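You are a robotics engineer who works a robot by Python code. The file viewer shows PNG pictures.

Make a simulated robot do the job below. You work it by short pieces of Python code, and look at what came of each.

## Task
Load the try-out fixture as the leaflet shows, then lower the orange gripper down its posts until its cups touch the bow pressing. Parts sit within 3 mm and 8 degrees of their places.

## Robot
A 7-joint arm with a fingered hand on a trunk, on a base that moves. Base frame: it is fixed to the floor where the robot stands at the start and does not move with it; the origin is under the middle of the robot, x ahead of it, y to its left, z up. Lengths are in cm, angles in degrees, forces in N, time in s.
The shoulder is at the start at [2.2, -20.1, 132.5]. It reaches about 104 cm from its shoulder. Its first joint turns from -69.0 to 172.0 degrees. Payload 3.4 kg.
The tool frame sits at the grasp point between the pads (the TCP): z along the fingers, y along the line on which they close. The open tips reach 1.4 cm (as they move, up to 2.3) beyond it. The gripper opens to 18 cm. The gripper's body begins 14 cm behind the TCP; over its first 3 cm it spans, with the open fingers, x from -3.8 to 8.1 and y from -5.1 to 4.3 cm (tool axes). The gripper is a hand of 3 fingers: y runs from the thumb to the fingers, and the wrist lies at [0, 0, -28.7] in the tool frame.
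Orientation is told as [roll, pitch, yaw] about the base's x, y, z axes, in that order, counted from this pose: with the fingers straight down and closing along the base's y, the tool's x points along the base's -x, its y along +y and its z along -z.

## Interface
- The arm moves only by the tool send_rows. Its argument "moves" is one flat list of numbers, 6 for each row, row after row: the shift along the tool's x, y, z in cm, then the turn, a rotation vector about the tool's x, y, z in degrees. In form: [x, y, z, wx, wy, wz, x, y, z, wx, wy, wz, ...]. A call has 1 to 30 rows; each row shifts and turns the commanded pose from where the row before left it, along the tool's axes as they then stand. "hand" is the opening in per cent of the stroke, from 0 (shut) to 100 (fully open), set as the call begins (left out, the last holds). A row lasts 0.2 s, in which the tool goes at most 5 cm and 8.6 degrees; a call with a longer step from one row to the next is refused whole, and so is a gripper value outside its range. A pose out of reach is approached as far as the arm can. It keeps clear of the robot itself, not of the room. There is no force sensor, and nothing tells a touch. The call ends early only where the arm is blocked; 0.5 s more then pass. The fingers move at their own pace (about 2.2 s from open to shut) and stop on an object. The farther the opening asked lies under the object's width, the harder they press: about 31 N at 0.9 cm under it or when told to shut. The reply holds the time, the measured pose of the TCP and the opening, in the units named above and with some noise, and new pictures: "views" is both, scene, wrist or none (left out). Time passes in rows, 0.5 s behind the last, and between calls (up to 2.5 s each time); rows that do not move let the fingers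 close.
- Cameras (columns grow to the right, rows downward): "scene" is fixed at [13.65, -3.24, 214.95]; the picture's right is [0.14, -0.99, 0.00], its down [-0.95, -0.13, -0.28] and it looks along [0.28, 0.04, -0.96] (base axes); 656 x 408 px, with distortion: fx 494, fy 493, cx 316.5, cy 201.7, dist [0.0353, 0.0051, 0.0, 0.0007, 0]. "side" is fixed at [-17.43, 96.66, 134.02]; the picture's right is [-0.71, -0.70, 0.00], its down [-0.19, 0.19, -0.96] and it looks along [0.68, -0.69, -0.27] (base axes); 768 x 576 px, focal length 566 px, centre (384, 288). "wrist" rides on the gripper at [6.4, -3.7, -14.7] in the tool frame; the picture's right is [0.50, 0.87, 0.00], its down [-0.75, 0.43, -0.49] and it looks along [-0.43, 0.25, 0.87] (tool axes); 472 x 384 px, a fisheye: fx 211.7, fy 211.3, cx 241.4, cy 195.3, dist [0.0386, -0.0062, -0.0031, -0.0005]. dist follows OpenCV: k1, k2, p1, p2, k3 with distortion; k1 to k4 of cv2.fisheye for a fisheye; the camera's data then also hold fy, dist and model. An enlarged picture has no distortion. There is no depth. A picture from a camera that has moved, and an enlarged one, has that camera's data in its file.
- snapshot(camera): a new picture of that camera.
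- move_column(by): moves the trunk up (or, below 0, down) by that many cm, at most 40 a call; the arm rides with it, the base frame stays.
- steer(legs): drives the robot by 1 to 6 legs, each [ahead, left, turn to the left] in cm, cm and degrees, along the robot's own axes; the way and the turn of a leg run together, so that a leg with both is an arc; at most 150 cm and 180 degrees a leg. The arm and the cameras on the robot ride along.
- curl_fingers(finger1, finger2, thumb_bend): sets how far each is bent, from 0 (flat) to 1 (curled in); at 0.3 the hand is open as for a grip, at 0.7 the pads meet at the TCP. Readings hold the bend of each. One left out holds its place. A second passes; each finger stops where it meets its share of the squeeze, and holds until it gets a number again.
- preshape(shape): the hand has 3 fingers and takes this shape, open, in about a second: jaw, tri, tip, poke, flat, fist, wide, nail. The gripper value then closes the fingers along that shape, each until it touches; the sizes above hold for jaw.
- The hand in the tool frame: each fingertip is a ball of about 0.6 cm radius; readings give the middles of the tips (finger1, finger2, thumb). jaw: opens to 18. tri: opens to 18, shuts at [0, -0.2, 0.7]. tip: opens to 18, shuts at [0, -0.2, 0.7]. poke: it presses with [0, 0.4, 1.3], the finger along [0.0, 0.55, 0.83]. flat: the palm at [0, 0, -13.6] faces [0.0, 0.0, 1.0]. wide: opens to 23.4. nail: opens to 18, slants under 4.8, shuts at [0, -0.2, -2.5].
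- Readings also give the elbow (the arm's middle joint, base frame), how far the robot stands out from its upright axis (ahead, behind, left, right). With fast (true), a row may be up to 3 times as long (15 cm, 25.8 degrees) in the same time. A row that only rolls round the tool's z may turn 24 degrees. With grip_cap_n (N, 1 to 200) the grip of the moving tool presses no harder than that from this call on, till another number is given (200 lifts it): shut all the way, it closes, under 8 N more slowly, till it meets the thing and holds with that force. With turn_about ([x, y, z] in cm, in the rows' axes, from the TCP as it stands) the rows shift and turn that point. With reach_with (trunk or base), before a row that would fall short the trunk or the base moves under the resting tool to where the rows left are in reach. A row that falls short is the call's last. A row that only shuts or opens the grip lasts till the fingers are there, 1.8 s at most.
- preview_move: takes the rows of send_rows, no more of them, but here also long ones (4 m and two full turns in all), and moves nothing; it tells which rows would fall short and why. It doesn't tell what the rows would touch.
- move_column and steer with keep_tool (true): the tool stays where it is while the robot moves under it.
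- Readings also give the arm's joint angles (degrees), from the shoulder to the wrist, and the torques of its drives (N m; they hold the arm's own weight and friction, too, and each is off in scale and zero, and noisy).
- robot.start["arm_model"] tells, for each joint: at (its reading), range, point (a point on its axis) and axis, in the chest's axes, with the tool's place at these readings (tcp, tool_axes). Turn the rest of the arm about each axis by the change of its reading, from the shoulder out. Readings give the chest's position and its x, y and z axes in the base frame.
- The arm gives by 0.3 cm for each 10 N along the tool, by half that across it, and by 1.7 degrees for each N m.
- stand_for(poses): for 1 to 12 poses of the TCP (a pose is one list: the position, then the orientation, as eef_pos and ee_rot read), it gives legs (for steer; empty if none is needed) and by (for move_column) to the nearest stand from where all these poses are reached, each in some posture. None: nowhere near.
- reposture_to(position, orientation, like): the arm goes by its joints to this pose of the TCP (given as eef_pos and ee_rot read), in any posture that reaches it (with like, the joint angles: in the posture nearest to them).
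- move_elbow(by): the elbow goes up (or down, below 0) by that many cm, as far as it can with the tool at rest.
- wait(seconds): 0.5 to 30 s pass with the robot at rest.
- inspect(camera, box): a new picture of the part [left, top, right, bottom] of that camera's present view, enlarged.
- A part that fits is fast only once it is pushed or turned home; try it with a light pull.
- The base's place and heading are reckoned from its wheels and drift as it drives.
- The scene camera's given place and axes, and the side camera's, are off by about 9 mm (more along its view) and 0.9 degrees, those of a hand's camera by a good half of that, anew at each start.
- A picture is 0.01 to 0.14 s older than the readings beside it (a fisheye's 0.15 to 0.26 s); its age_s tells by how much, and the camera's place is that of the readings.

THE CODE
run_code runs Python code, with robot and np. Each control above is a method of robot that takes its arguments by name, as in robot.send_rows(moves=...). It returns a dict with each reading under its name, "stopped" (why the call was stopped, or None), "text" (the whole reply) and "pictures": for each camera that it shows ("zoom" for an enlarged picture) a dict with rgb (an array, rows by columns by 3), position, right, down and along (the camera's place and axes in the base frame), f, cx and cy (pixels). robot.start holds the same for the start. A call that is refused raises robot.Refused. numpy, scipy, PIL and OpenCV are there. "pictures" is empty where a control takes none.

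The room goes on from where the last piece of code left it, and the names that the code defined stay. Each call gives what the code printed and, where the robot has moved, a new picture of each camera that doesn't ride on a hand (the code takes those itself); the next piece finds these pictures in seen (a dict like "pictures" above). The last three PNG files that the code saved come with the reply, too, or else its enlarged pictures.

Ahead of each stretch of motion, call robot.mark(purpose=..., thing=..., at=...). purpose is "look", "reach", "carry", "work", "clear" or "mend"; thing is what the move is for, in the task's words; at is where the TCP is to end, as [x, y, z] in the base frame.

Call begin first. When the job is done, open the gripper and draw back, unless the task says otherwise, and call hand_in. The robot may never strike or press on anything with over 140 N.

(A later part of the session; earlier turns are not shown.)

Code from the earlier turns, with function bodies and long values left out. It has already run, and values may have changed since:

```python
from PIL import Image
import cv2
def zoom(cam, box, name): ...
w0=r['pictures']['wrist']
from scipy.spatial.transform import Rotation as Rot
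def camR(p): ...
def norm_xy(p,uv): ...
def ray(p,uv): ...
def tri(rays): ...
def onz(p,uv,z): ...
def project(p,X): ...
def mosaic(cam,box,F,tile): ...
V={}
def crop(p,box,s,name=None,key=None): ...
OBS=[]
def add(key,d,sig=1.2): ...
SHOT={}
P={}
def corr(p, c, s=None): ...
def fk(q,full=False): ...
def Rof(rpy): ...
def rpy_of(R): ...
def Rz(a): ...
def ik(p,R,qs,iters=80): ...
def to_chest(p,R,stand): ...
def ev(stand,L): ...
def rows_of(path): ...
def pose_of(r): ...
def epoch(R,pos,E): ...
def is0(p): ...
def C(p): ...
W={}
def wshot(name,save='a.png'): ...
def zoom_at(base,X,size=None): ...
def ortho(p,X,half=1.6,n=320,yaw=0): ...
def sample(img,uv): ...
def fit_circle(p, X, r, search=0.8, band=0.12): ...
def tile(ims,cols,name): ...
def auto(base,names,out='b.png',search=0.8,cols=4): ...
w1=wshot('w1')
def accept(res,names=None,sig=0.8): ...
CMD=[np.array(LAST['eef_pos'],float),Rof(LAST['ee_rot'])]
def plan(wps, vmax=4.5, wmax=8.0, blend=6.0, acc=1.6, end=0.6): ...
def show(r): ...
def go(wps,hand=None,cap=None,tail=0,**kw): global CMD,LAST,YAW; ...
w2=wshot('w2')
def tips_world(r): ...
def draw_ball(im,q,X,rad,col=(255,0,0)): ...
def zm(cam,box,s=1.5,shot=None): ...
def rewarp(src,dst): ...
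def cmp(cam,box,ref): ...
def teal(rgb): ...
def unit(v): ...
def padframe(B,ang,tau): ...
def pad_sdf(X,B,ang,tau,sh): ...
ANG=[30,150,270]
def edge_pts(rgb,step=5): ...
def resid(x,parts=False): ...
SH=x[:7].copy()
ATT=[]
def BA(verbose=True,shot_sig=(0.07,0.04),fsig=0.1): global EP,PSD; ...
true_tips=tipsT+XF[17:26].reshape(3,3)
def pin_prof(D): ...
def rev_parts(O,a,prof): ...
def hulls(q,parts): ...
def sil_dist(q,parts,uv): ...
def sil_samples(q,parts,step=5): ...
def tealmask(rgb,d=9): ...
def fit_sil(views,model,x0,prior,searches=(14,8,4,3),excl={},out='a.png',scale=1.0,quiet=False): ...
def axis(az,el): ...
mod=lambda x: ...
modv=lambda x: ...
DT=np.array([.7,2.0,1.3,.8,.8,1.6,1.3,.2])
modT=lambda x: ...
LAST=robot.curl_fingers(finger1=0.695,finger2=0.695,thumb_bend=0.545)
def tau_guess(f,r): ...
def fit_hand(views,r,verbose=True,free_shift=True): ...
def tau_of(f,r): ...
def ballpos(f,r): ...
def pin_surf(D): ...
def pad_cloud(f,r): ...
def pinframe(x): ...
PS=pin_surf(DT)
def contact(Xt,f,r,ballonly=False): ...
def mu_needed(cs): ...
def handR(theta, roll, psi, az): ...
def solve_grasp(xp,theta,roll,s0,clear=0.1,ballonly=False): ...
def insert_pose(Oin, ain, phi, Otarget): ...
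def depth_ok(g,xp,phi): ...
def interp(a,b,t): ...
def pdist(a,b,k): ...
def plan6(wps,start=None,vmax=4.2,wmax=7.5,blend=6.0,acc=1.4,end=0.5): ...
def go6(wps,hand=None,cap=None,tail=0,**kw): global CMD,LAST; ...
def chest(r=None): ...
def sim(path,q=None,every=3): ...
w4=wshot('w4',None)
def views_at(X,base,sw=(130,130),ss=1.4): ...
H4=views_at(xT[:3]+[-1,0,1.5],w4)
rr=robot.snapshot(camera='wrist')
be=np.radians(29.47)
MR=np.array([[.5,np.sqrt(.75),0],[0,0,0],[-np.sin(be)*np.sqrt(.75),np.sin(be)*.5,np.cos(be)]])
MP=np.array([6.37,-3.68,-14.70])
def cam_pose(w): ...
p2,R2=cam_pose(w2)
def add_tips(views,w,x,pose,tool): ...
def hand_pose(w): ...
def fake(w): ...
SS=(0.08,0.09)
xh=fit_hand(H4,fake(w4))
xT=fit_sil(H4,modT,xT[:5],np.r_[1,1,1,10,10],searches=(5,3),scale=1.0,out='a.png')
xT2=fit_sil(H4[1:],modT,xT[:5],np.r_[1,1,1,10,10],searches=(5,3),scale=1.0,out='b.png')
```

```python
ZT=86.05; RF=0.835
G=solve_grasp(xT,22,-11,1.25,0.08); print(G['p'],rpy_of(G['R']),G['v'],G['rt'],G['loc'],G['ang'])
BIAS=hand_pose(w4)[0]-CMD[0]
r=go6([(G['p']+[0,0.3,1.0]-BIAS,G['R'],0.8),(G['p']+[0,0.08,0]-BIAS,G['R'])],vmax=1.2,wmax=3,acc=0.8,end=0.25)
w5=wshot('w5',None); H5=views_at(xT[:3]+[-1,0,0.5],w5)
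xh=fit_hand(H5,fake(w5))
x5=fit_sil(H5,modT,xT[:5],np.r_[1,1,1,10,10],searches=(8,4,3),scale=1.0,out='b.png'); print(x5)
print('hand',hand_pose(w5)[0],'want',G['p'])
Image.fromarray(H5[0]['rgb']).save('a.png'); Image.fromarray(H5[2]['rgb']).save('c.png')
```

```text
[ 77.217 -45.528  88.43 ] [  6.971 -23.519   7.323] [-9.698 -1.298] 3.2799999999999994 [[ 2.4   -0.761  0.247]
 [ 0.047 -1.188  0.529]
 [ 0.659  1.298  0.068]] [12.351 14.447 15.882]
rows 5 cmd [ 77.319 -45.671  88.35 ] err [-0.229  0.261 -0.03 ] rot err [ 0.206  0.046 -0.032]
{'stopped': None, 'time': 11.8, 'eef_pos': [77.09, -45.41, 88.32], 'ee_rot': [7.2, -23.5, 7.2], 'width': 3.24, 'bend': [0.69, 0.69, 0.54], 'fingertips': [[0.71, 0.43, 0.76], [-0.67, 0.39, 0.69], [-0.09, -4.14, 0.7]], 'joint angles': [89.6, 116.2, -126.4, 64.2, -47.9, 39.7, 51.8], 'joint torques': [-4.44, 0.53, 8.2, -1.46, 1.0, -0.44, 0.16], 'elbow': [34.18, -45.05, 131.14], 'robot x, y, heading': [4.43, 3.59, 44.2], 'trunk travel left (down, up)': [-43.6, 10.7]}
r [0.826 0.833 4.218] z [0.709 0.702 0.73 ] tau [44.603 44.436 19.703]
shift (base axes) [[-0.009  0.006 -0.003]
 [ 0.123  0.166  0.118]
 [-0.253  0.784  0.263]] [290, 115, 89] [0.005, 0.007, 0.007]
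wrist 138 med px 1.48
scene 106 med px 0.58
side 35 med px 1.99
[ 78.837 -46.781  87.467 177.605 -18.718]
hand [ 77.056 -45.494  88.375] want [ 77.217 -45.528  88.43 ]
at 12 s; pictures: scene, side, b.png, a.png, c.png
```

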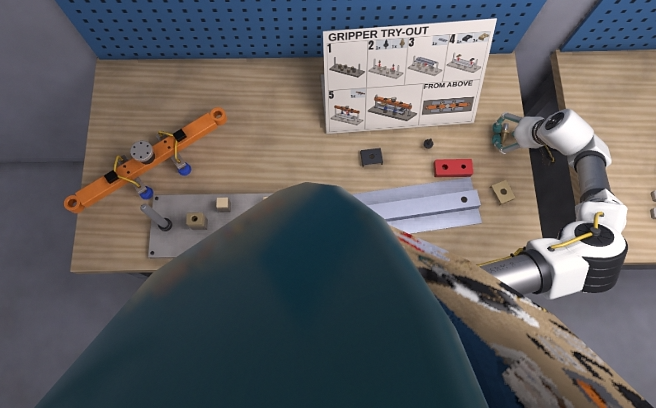

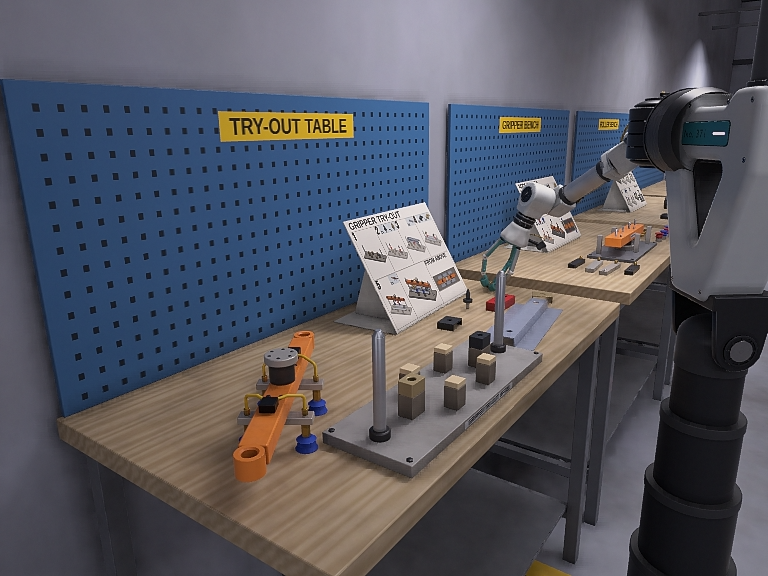

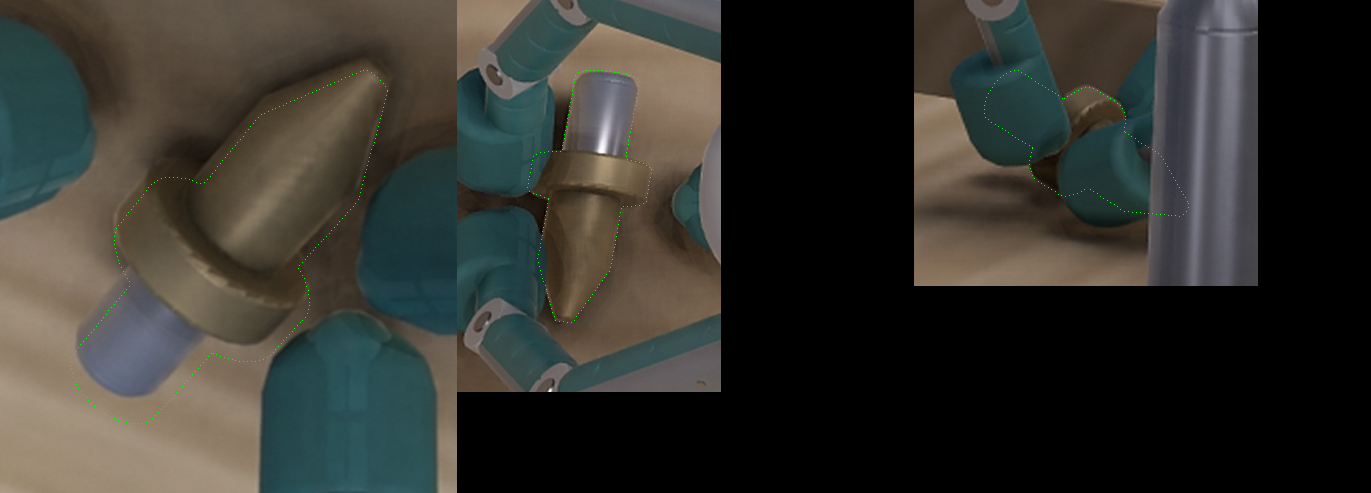

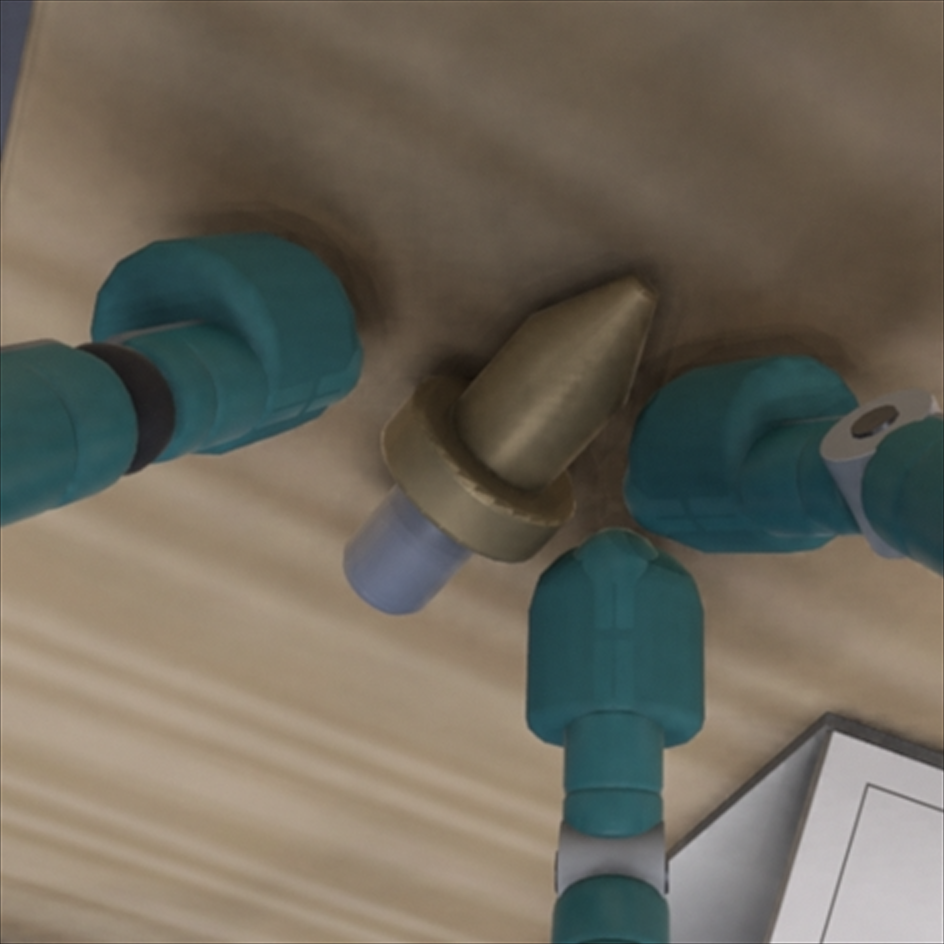

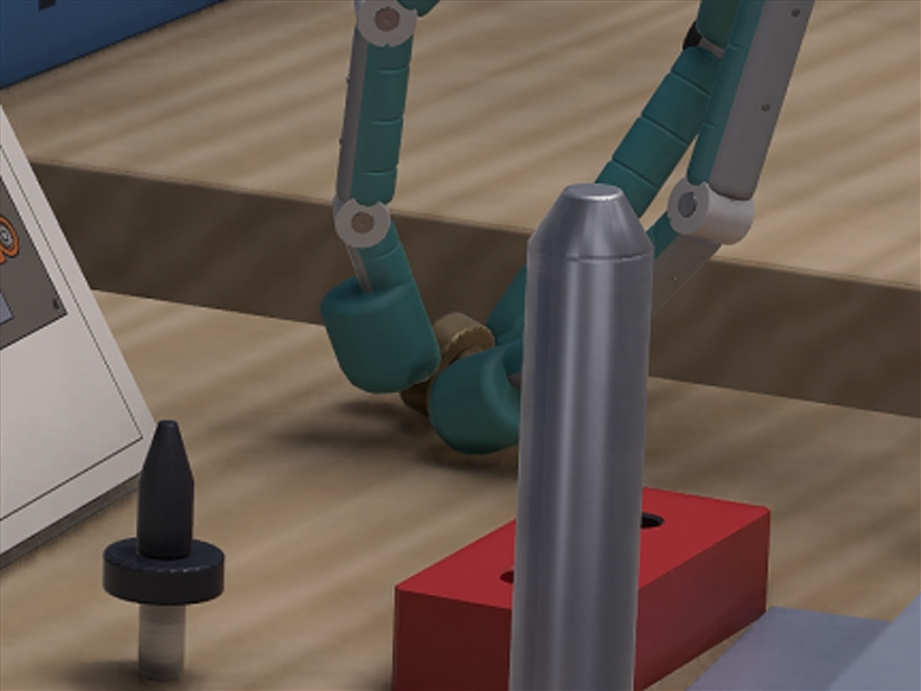

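```python
xs=fit_sil(H5[1:2],modT,xT[:5],np.r_[.1,.1,.01,5,.1],searches=(5,3),out='b.png'); print('scene only',xs)
a0=axis(xs[3],xs[4])
xw=fit_sil(H5[:1],lambda x:rev_parts(x[:3],a0,pin_prof(DT)),xs[:3]+[-.1,-.2,0],np.r_[1,1,1.],searches=(16,10,5,3),out='a.png'); print('wrist only',xw,'shift of hand',xs[:3]-xw)
SHOT['w5']=np.r_[0,0,0,xs[:3]-xw]
xh=fit_hand(H5,fake(w5))
print('hand',hand_pose(w5)[0],'want',G['p'],'cmd err',hand_pose(w5)[0]-CMD[0])
```

```text
scene 106 med px 0.41
scene only [ 78.804 -46.766  87.483 176.863 -16.589]
wrist 211 med px 0.84
wrist only [ 78.791 -46.849  87.159] shift of hand [0.012 0.083 0.324]
r [0.826 0.832 4.218] z [0.71  0.702 0.732] tau [44.576 44.422 19.703]
shift (base axes) [[-0.01   0.006 -0.002]
 [ 0.061  0.116 -0.106]
 [-0.307  0.763 -0.04 ]] [290, 115, 90] [0.005, 0.007, 0.007]
hand [ 77.068 -45.411  88.699] want [ 77.217 -45.528  88.43 ] cmd err [-0.252  0.26   0.348]
at 12 s; pictures: b.png, a.png
```

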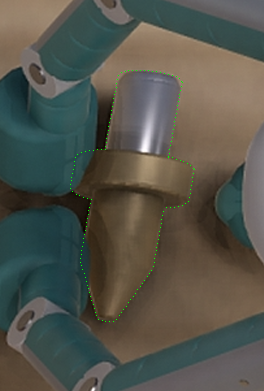

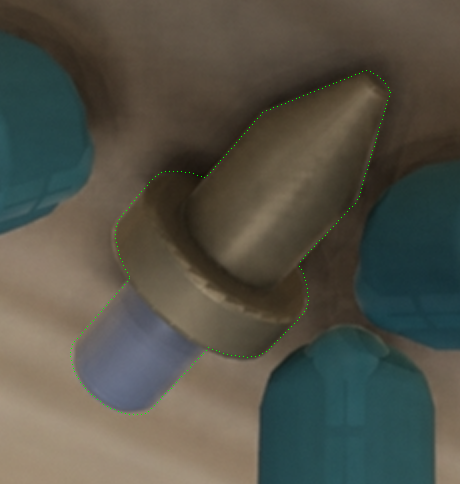

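```python
def hand_parts(p,R,rs):
    out=[]
    for f,r in enumerate(rs):
        X=pad_cloud(f,r); out+=[p+X[:-300]@R.T,p+X[-300:]@R.T]
    return out
def overlay(v,parts_list,cols=((0,255,0),(255,0,255),(255,255,0))):
    im=v['rgb'].copy()
    for parts,c in zip(parts_list,cols):
        for pp in sil_samples(C(v),parts,3)[0]: cv2.circle(im,(int(pp[0]),int(pp[1])),0,c,-1)
    return im
SHOT['w5']=np.zeros(6); p5,R5=hand_pose(w5)
for v,fn in zip(H5,'abc'): Image.fromarray(overlay(v,[hand_parts(p5,R5,(.83,.83,4.22)),modT(xs)])).save(fn+'.png')
```

```text
at 12 s; pictures: a.png, b.png, c.png
```

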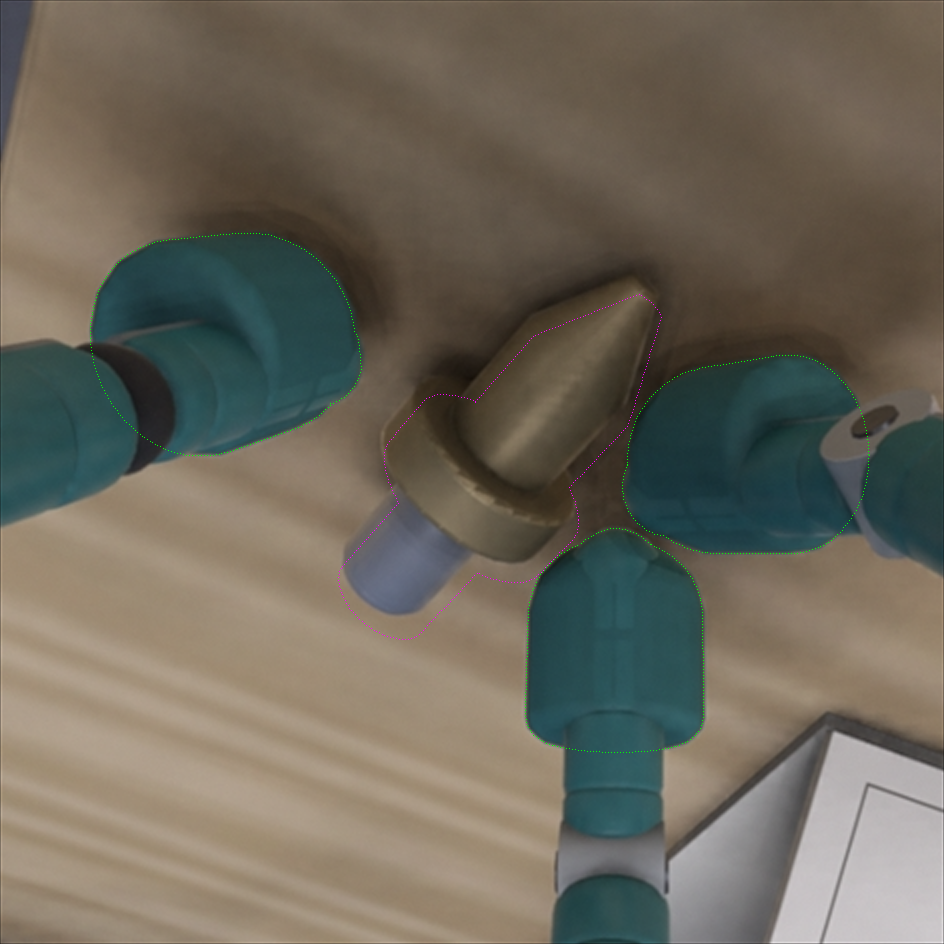

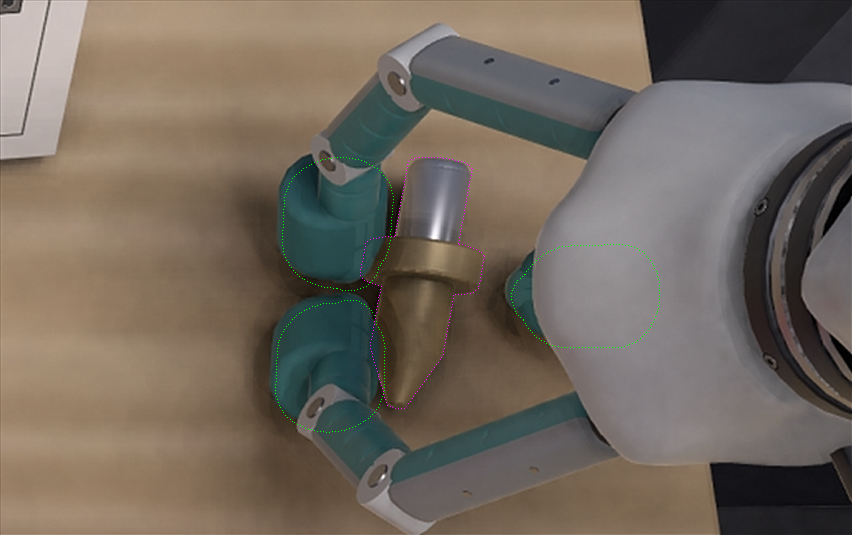

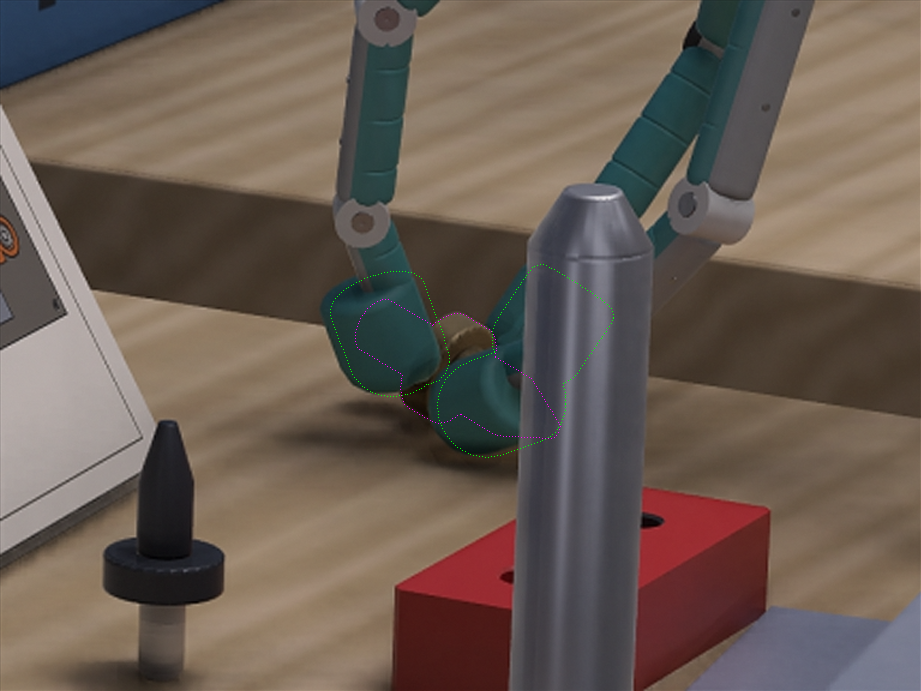

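```python
LAST=robot.curl_fingers(thumb_bend=0.7); show(LAST)
w6=wshot('w6',None); H6=views_at(xT[:3]+[-1,0,0.5],w6)
for v,fn in zip(H6,'abc'): Image.fromarray(v['rgb']).save(fn+'.png')
```

```text
{'stopped': None, 'time': 13.1, 'eef_pos': [77.06, -45.43, 88.32], 'ee_rot': [7.2, -23.5, 7.2], 'width': 1.74, 'bend': [0.69, 0.68, 0.64], 'fingertips': [[0.7, 0.5, 0.83], [-0.81, 0.59, 0.81], [0.03, -2.57, 1.02]], 'joint angles': [89.5, 116.2, -126.3, 64.2, -48.0, 39.6, 51.9], 'joint torques': [-5.26, 1.36, 8.53, -0.98, 0.93, -0.34, 0.16], 'elbow': [34.18, -45.05, 131.14], 'robot x, y, heading': [4.43, 3.59, 44.2], 'trunk travel left (down, up)': [-43.6, 10.7]}
at 13 s; pictures: scene, side, a.png, b.png, c.png
```

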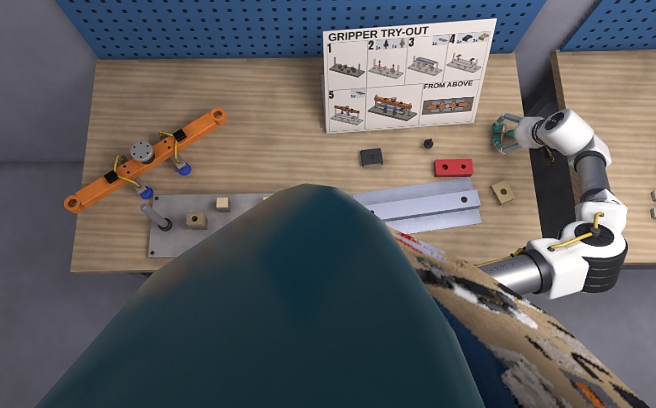

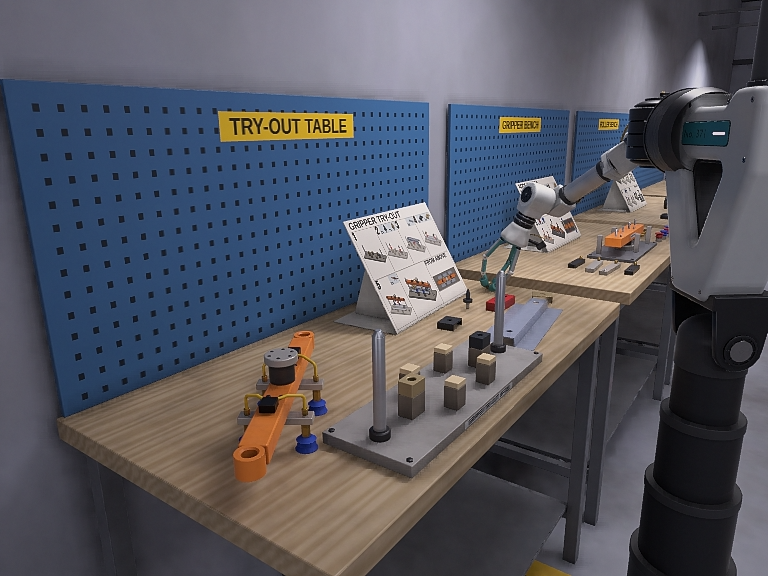

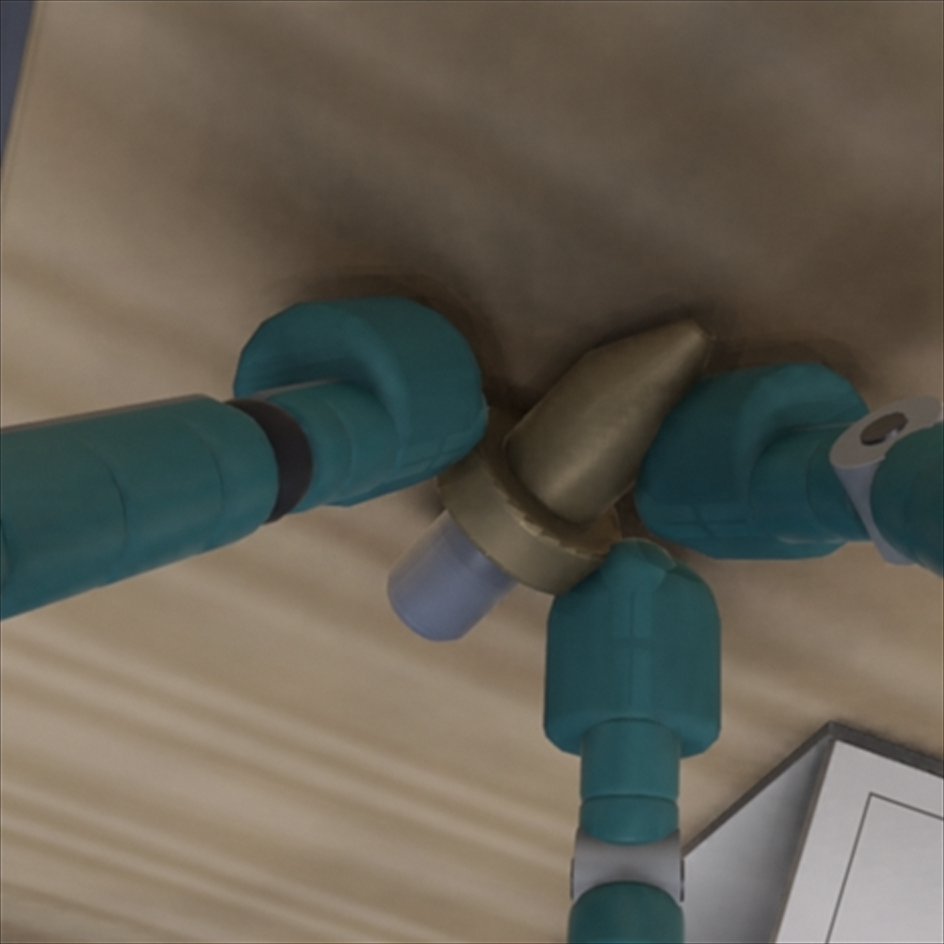

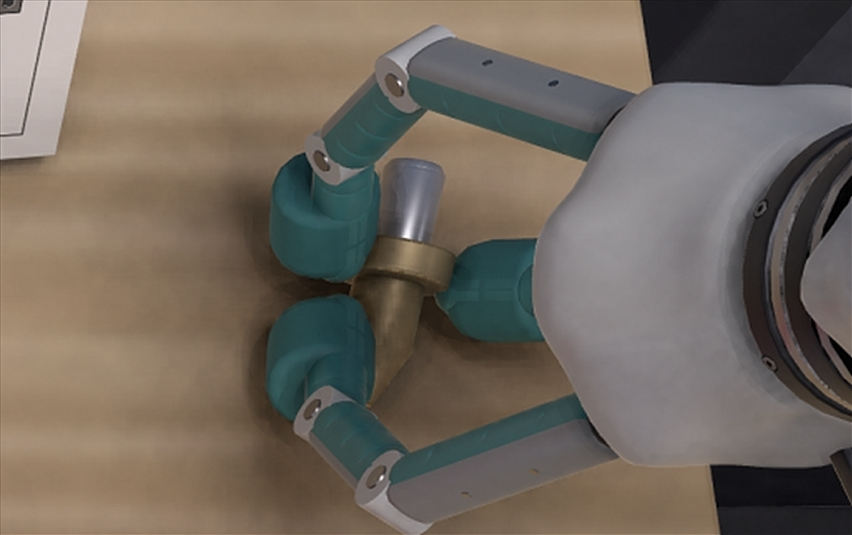

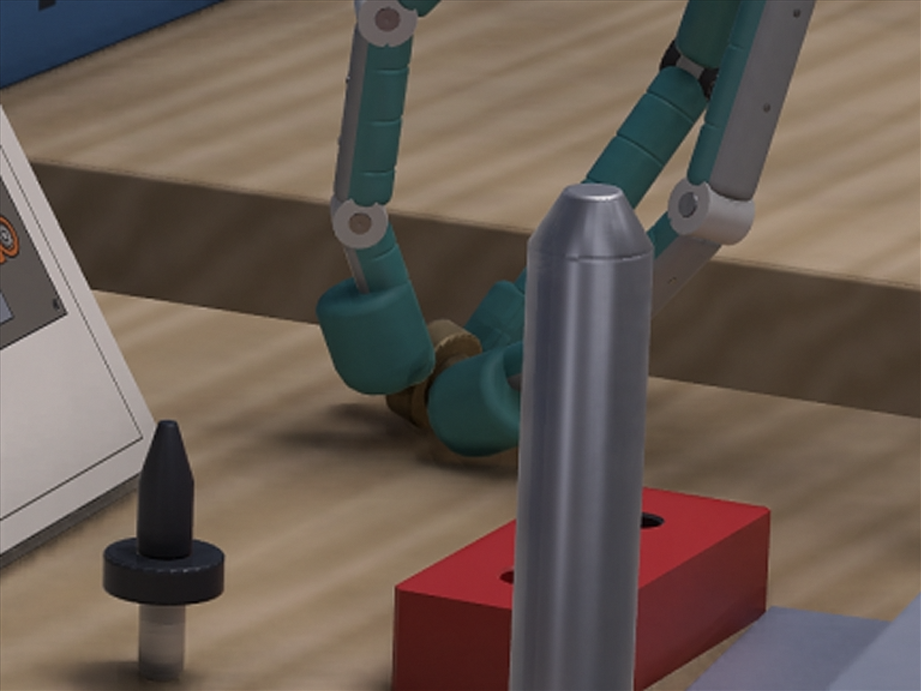

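```python
def ball_parts(p,R,tips):
    g=np.random.default_rng(0).normal(size=(400,3)); g/=np.linalg.norm(g,axis=1)[:,None]
    return [p+R@t+0.618*g for t in np.array(tips)]
d5=np.array([.15,.13,.08])
SHOT['w6']=np.r_[0,0,0,d5]
x6=fit_sil(H6,modT,np.r_[xT[:3]+[0,.55,0],173,-17],np.r_[1,1,1,10,10],searches=(14,8,4,3),out='b.png'); print(x6)
p6,R6=hand_pose(w6); O,Rp_=pinframe(x6); Xt=(O+PS@Rp_.T-p6)@R6
for f,B in enumerate(np.array(LAST['fingertips'])):
    d=np.linalg.norm(Xt-B,axis=1); i=d.argmin(); dp=pad_sdf(Xt,B,ANG[f],[44,43,22][f],SH)
    print(f,'ball gap %.2f'%(d[i]-.618),'at',PS[i].round(2),'normal',unit(Xt[i]-B).round(2),'pad gap %.2f'%dp.min(),PS[dp.argmin()].round(2))
print('in hand',R6.T@(O-p6),R6.T@Rp_[:,0])
Image.fromarray(overlay(H6[0],[ball_parts(p6,R6,LAST['fingertips']),modT(x6)])).save('a.png')
```

```text
wrist 141 med px 0.55
scene 62 med px 0.85
side 30 med px 1.23
[ 78.719 -46.063  87.499 175.458 -14.406]
0 ball gap -0.23 at [ 1.96 -0.73  0.33] normal [ 0.19 -0.95  0.26] pad gap -0.53 [ 2.4  -0.75  0.29]
1 ball gap -0.28 at [ 0.56 -1.16  0.59] normal [ 0.31 -0.88  0.36] pad gap -0.35 [ 0.   -1.16  0.59]
2 ball gap -0.21 at [ 0.66  1.3  -0.07] normal [-0.19  0.98  0.11] pad gap -0.21 [ 0.66  1.3  -0.07]
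in hand [-0.941 -1.048  1.341] [ 0.969  0.214 -0.122]
at 13 s; pictures: b.png, a.png
```

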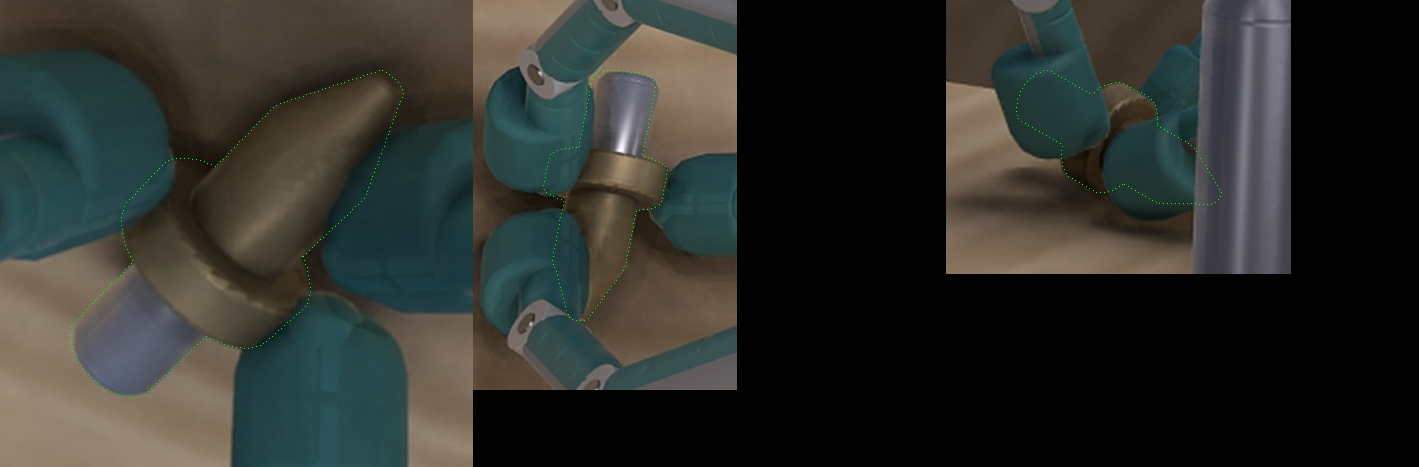

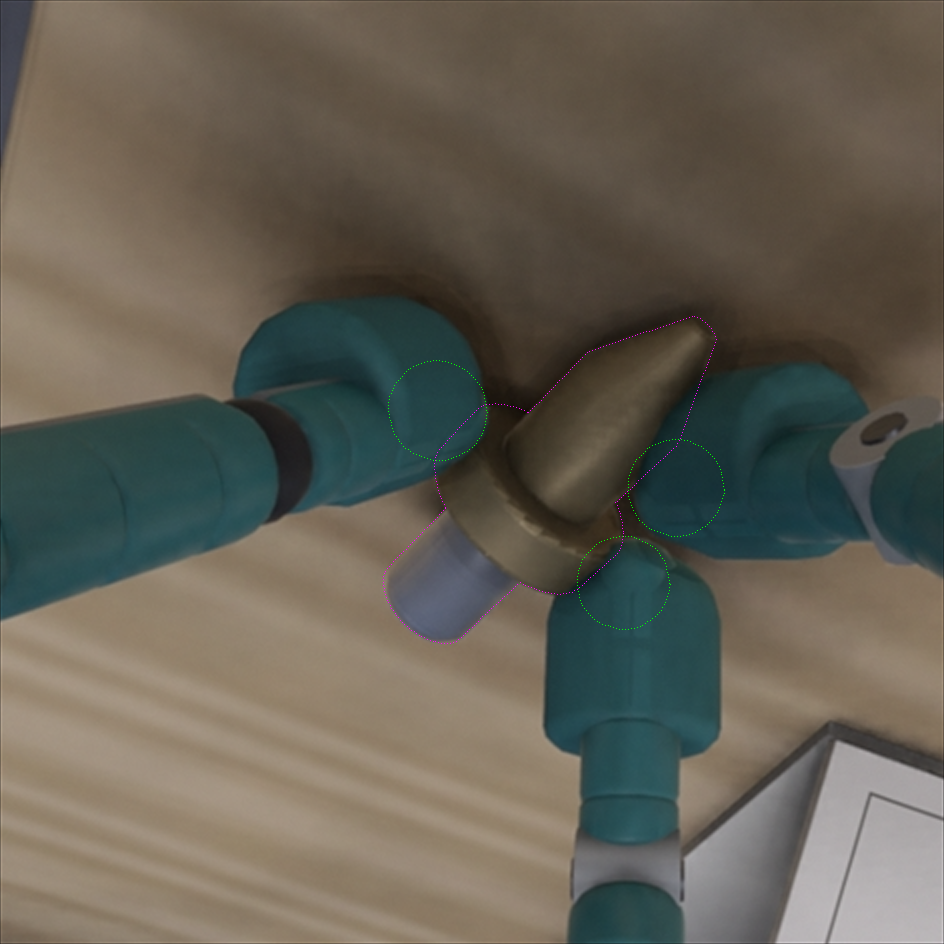

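```python
def in_hand(w,D,Oin,ain,searches=(10,5,3),out='b.png',size=(110,110),depth_sig=0.1):
    p,R=hand_pose(w); z=zoom_at(w,p+R@(Oin+ain*0.8),size); v=crop(z,[0,0,472,472],2)
    e1=unit(np.cross(ain,[0,0.3,1.])) if abs(ain[2])<.8 else unit(np.cross(ain,[0,1.,0])); e2=np.cross(ain,e1)
    vd=unit(Oin-MP); f1=unit(np.cross(vd,[0,1.,0])); f2=np.cross(vd,f1)
    g=lambda x:(Oin+x[0]*f1+x[1]*f2+x[2]*vd,unit(ain+np.radians(x[3])*e1+np.radians(x[4])*e2))
    m=lambda x:rev_parts(p+R@g(x)[0],R@g(x)[1],pin_prof(D))
    x=fit_sil([v],m,np.zeros(5),np.r_[1,1,depth_sig*.3,10,10],searches=searches,out=out); print('change',x,'->',*g(x)); return g(x)
Oin,ain=R6.T@(O-p6),R6.T@Rp_[:,0]
robot.mark(purpose='carry',thing='tan locating pin',at=[42.3,32.6,95.7])
r=go6([(CMD[0]+[-0.3,0.3,5],CMD[1])],vmax=1.3,wmax=3,acc=0.6,end=0.5)
w7=wshot('w7',None); Oin,ain=in_hand(w7,DT,Oin,ain)
```

```text
rows 6 cmd [ 77.019 -45.371  93.35 ] err [-0.039  0.051  0.04 ] rot err [ 0.206  0.046 -0.032]
{'stopped': None, 'time': 14.8, 'eef_pos': [76.98, -45.32, 93.39], 'ee_rot': [7.2, -23.5, 7.2], 'width': 1.71, 'bend': [0.69, 0.69, 0.63], 'fingertips': [[0.77, 0.2, 0.72], [-0.77, 0.26, 0.74], [0.0, -2.81, 1.12]], 'joint angles': [81.0, 118.9, -115.0, 68.5, -50.8, 42.9, 56.2], 'joint torques': [-5.42, 5.42, 9.57, -1.09, 1.06, -0.37, 0.18], 'elbow': [32.74, -45.83, 134.33], 'robot x, y, heading': [4.43, 3.59, 44.2], 'trunk travel left (down, up)': [-43.6, 10.7]}
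wrist 83 med px 1.2
change [-0.005  0.029 -0.197 -2.248 -3.799] -> [-0.857 -1.106  1.17 ] [ 0.96  0.27 -0.07]
at 15 s; pictures: scene, side, b.png
```

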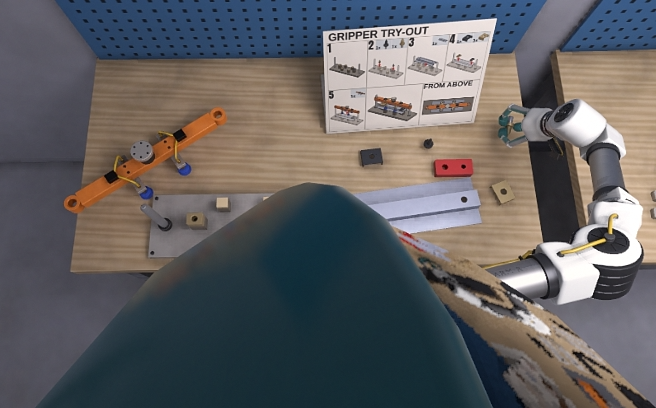

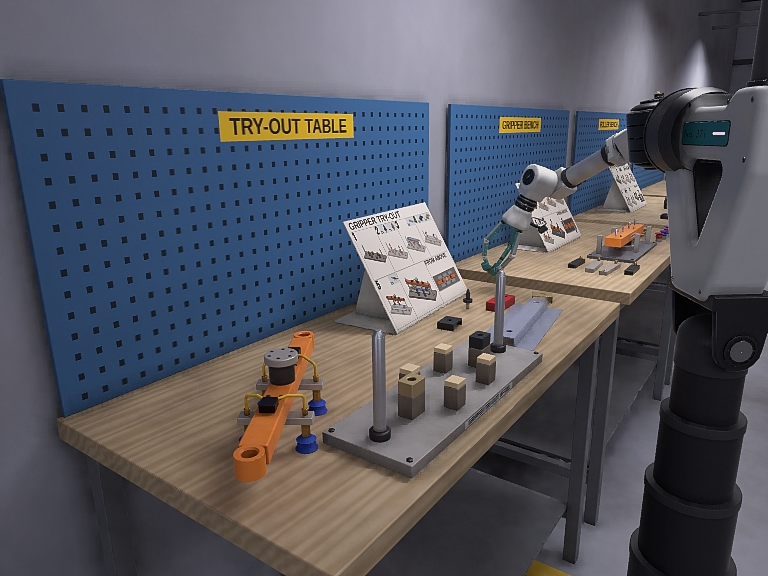

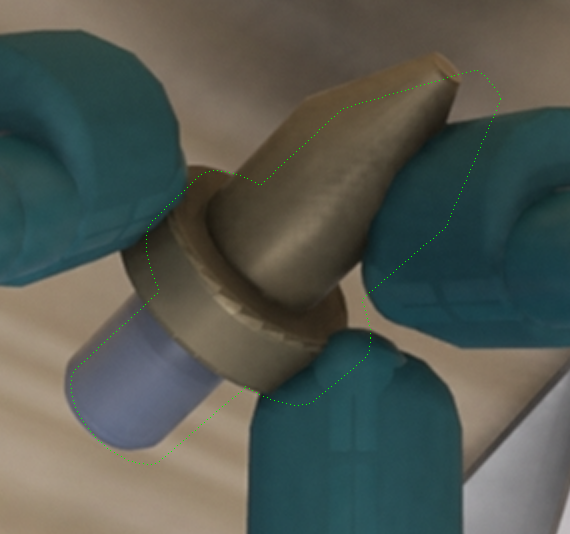

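```python
Oin,ain=in_hand(w7,DT,np.array([-0.941,-1.33,1.341]),np.array([0.969,0.214,-0.122]),searches=(16,10,5,3))
phi=-38
pI,RI=insert_pose(Oin,ain,phi,P['holeL']+[0,0,5.0]); print(pI,RI)
up=(CMD[0]+[-3,3,8],CMD[1])
wps=[up,(np.array([56,4,121.]),interp(up,(pI,RI),.55)[1],14),(pI+[3,-2,12],RI),(pI,RI)]
path=plan6(wps); print(len(path))
# distance of hand, wrist and camera from the leaflet and posts along the way
LB,LBR,LT=P['holeL']*0+[71.6,2.7,86.3],np.array([80.7,-38.4,86.3]),np.array([86.2,6.0,112.5])
nL=unit(np.cross(LBR-LB,LT-LB)); nL*=-np.sign(nL[0])
for i,(p,R) in enumerate(path):
    pts=np.array([p,p-14*R[:,2],p-28.7*R[:,2],p+R@[8,-4.5,-15]])
    dpost=min(np.linalg.norm(x-np.r_[P[k][:2],min(x[2],105.5)]) for x in pts for k in ('postL','postR'))
    if i%3==0: print(i,p.round(0),'wrist',pts[2].round(0),'leaflet',((pts-LB)@nL).round(0),'post %.0f'%dpost)
rows=rows_of(path); print(robot.preview_move(moves=rows[:180])['text'])
print(robot.preview_move(moves=rows_of(path[::2]+[path[-1],(pI-[0,0,5],RI)]))['text'])
```

```text
wrist 173 med px 0.71
change [-0.003 -0.004  0.097  0.251  0.338] -> [-0.978 -1.314  1.429] [ 0.97   0.208 -0.126]
[ 42.596  32.281 100.786] [[-0.227  0.581 -0.782]
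 [-0.089  0.787  0.611]
 [ 0.97   0.208 -0.126]]
29
0 [ 77. -45.  93.] wrist [ 66. -50. 119.] leaflet [ 8. 19. 31. 25.] post 53
3 [ 75. -43.  99.] wrist [ 64. -48. 125.] leaflet [12. 23. 35. 29.] post 50
6 [ 70. -33. 105.] wrist [ 65. -39. 133.] leaflet [17. 27. 37. 33.] post 40
9 [ 66. -22. 110.] wrist [ 66. -30. 137.] leaflet [21. 28. 36. 36.] post 29
12 [ 62. -12. 114.] wrist [ 68. -21. 141.] leaflet [25. 29. 34. 38.] post 21
15 [ 58.  -0. 118.] wrist [ 69. -12. 142.] leaflet [28. 30. 32. 39.] post 17
18 [ 53.  11. 118.] wrist [ 71.  -3. 136.] leaflet [30. 28. 27. 37.] post 19
21 [ 49.  22. 115.] wrist [ 70.   6. 125.] leaflet [30. 25. 20. 33.] post 23
24 [ 44.  31. 108.] wrist [ 67.  13. 112.] leaflet [29. 22. 15. 29.] post 12
27 [ 43.  32. 101.] wrist [ 65.  15. 105.] leaflet [26. 20. 12. 27.] post 9
every row is in reach
fingertips at the last pose, as now bent (base frame): [[42.1, 33.2, 101.6], [42.4, 33.3, 100.1], [40.1, 31.1, 100.2]]
every row is in reach
fingertips at the last pose, as now bent (base frame): [[42.0, 33.2, 96.6], [42.4, 33.3, 95.1], [40.1, 31.1, 95.2]]
at 15 s; pictures: scene, side, b.png
```

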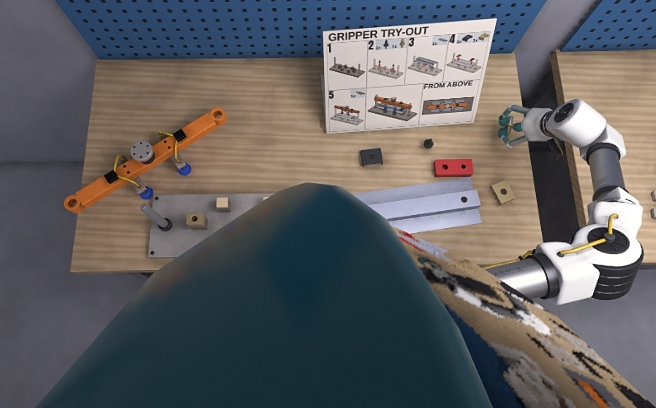

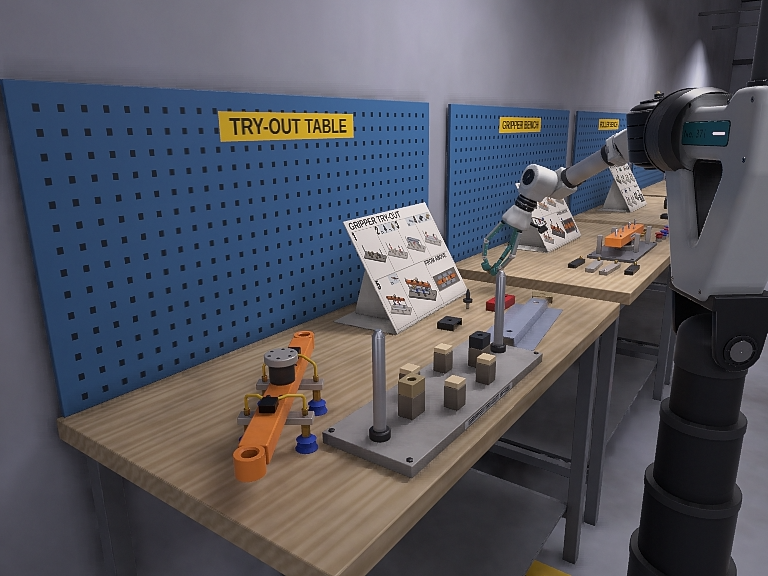

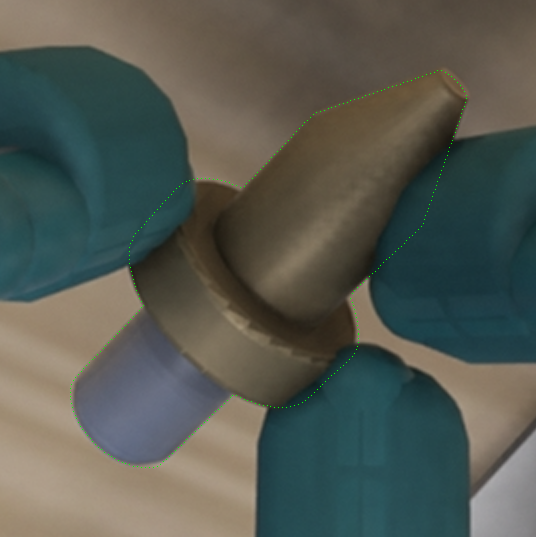

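```python
r=go6([up,(np.array([56,4,121.]),interp(up,(pI,RI),.55)[1],14),(pI+[2.5,-2,12.5],RI)],vmax=4.0,wmax=7,acc=1.2,end=0.6)
w8=wshot('w8','a.png'); Oin,ain=in_hand(w8,DT,Oin,ain)
```

```text
rows 27 cmd [ 45.096  30.281 113.286] err [-0.076  0.269  0.174] rot err [ 0.033  0.225 -0.358]
{'stopped': None, 'time': 21.3, 'eef_pos': [45.02, 30.55, 113.46], 'ee_rot': [59.2, 76.1, 21.6], 'width': 1.65, 'bend': [0.7, 0.69, 0.63], 'fingertips': [[0.77, 0.23, 0.72], [-0.9, 0.32, 0.73], [0.0, -2.81, 1.12]], 'joint angles': [33.8, 52.0, -41.0, 89.4, -38.3, 74.1, 168.7], 'joint torques': [15.06, 11.68, 9.87, 5.64, 1.38, -0.19, 0.14], 'elbow': [51.41, -19.18, 113.38], 'robot x, y, heading': [4.43, 3.59, 44.2], 'trunk travel left (down, up)': [-43.6, 10.7]}
wrist 173 med px 0.43
change [ 0.069  0.036  0.053  0.717 -3.208] -> [-1.065 -1.342  1.453] [ 0.975  0.213 -0.07 ]
at 21 s; pictures: scene, side, a.png, b.png
```

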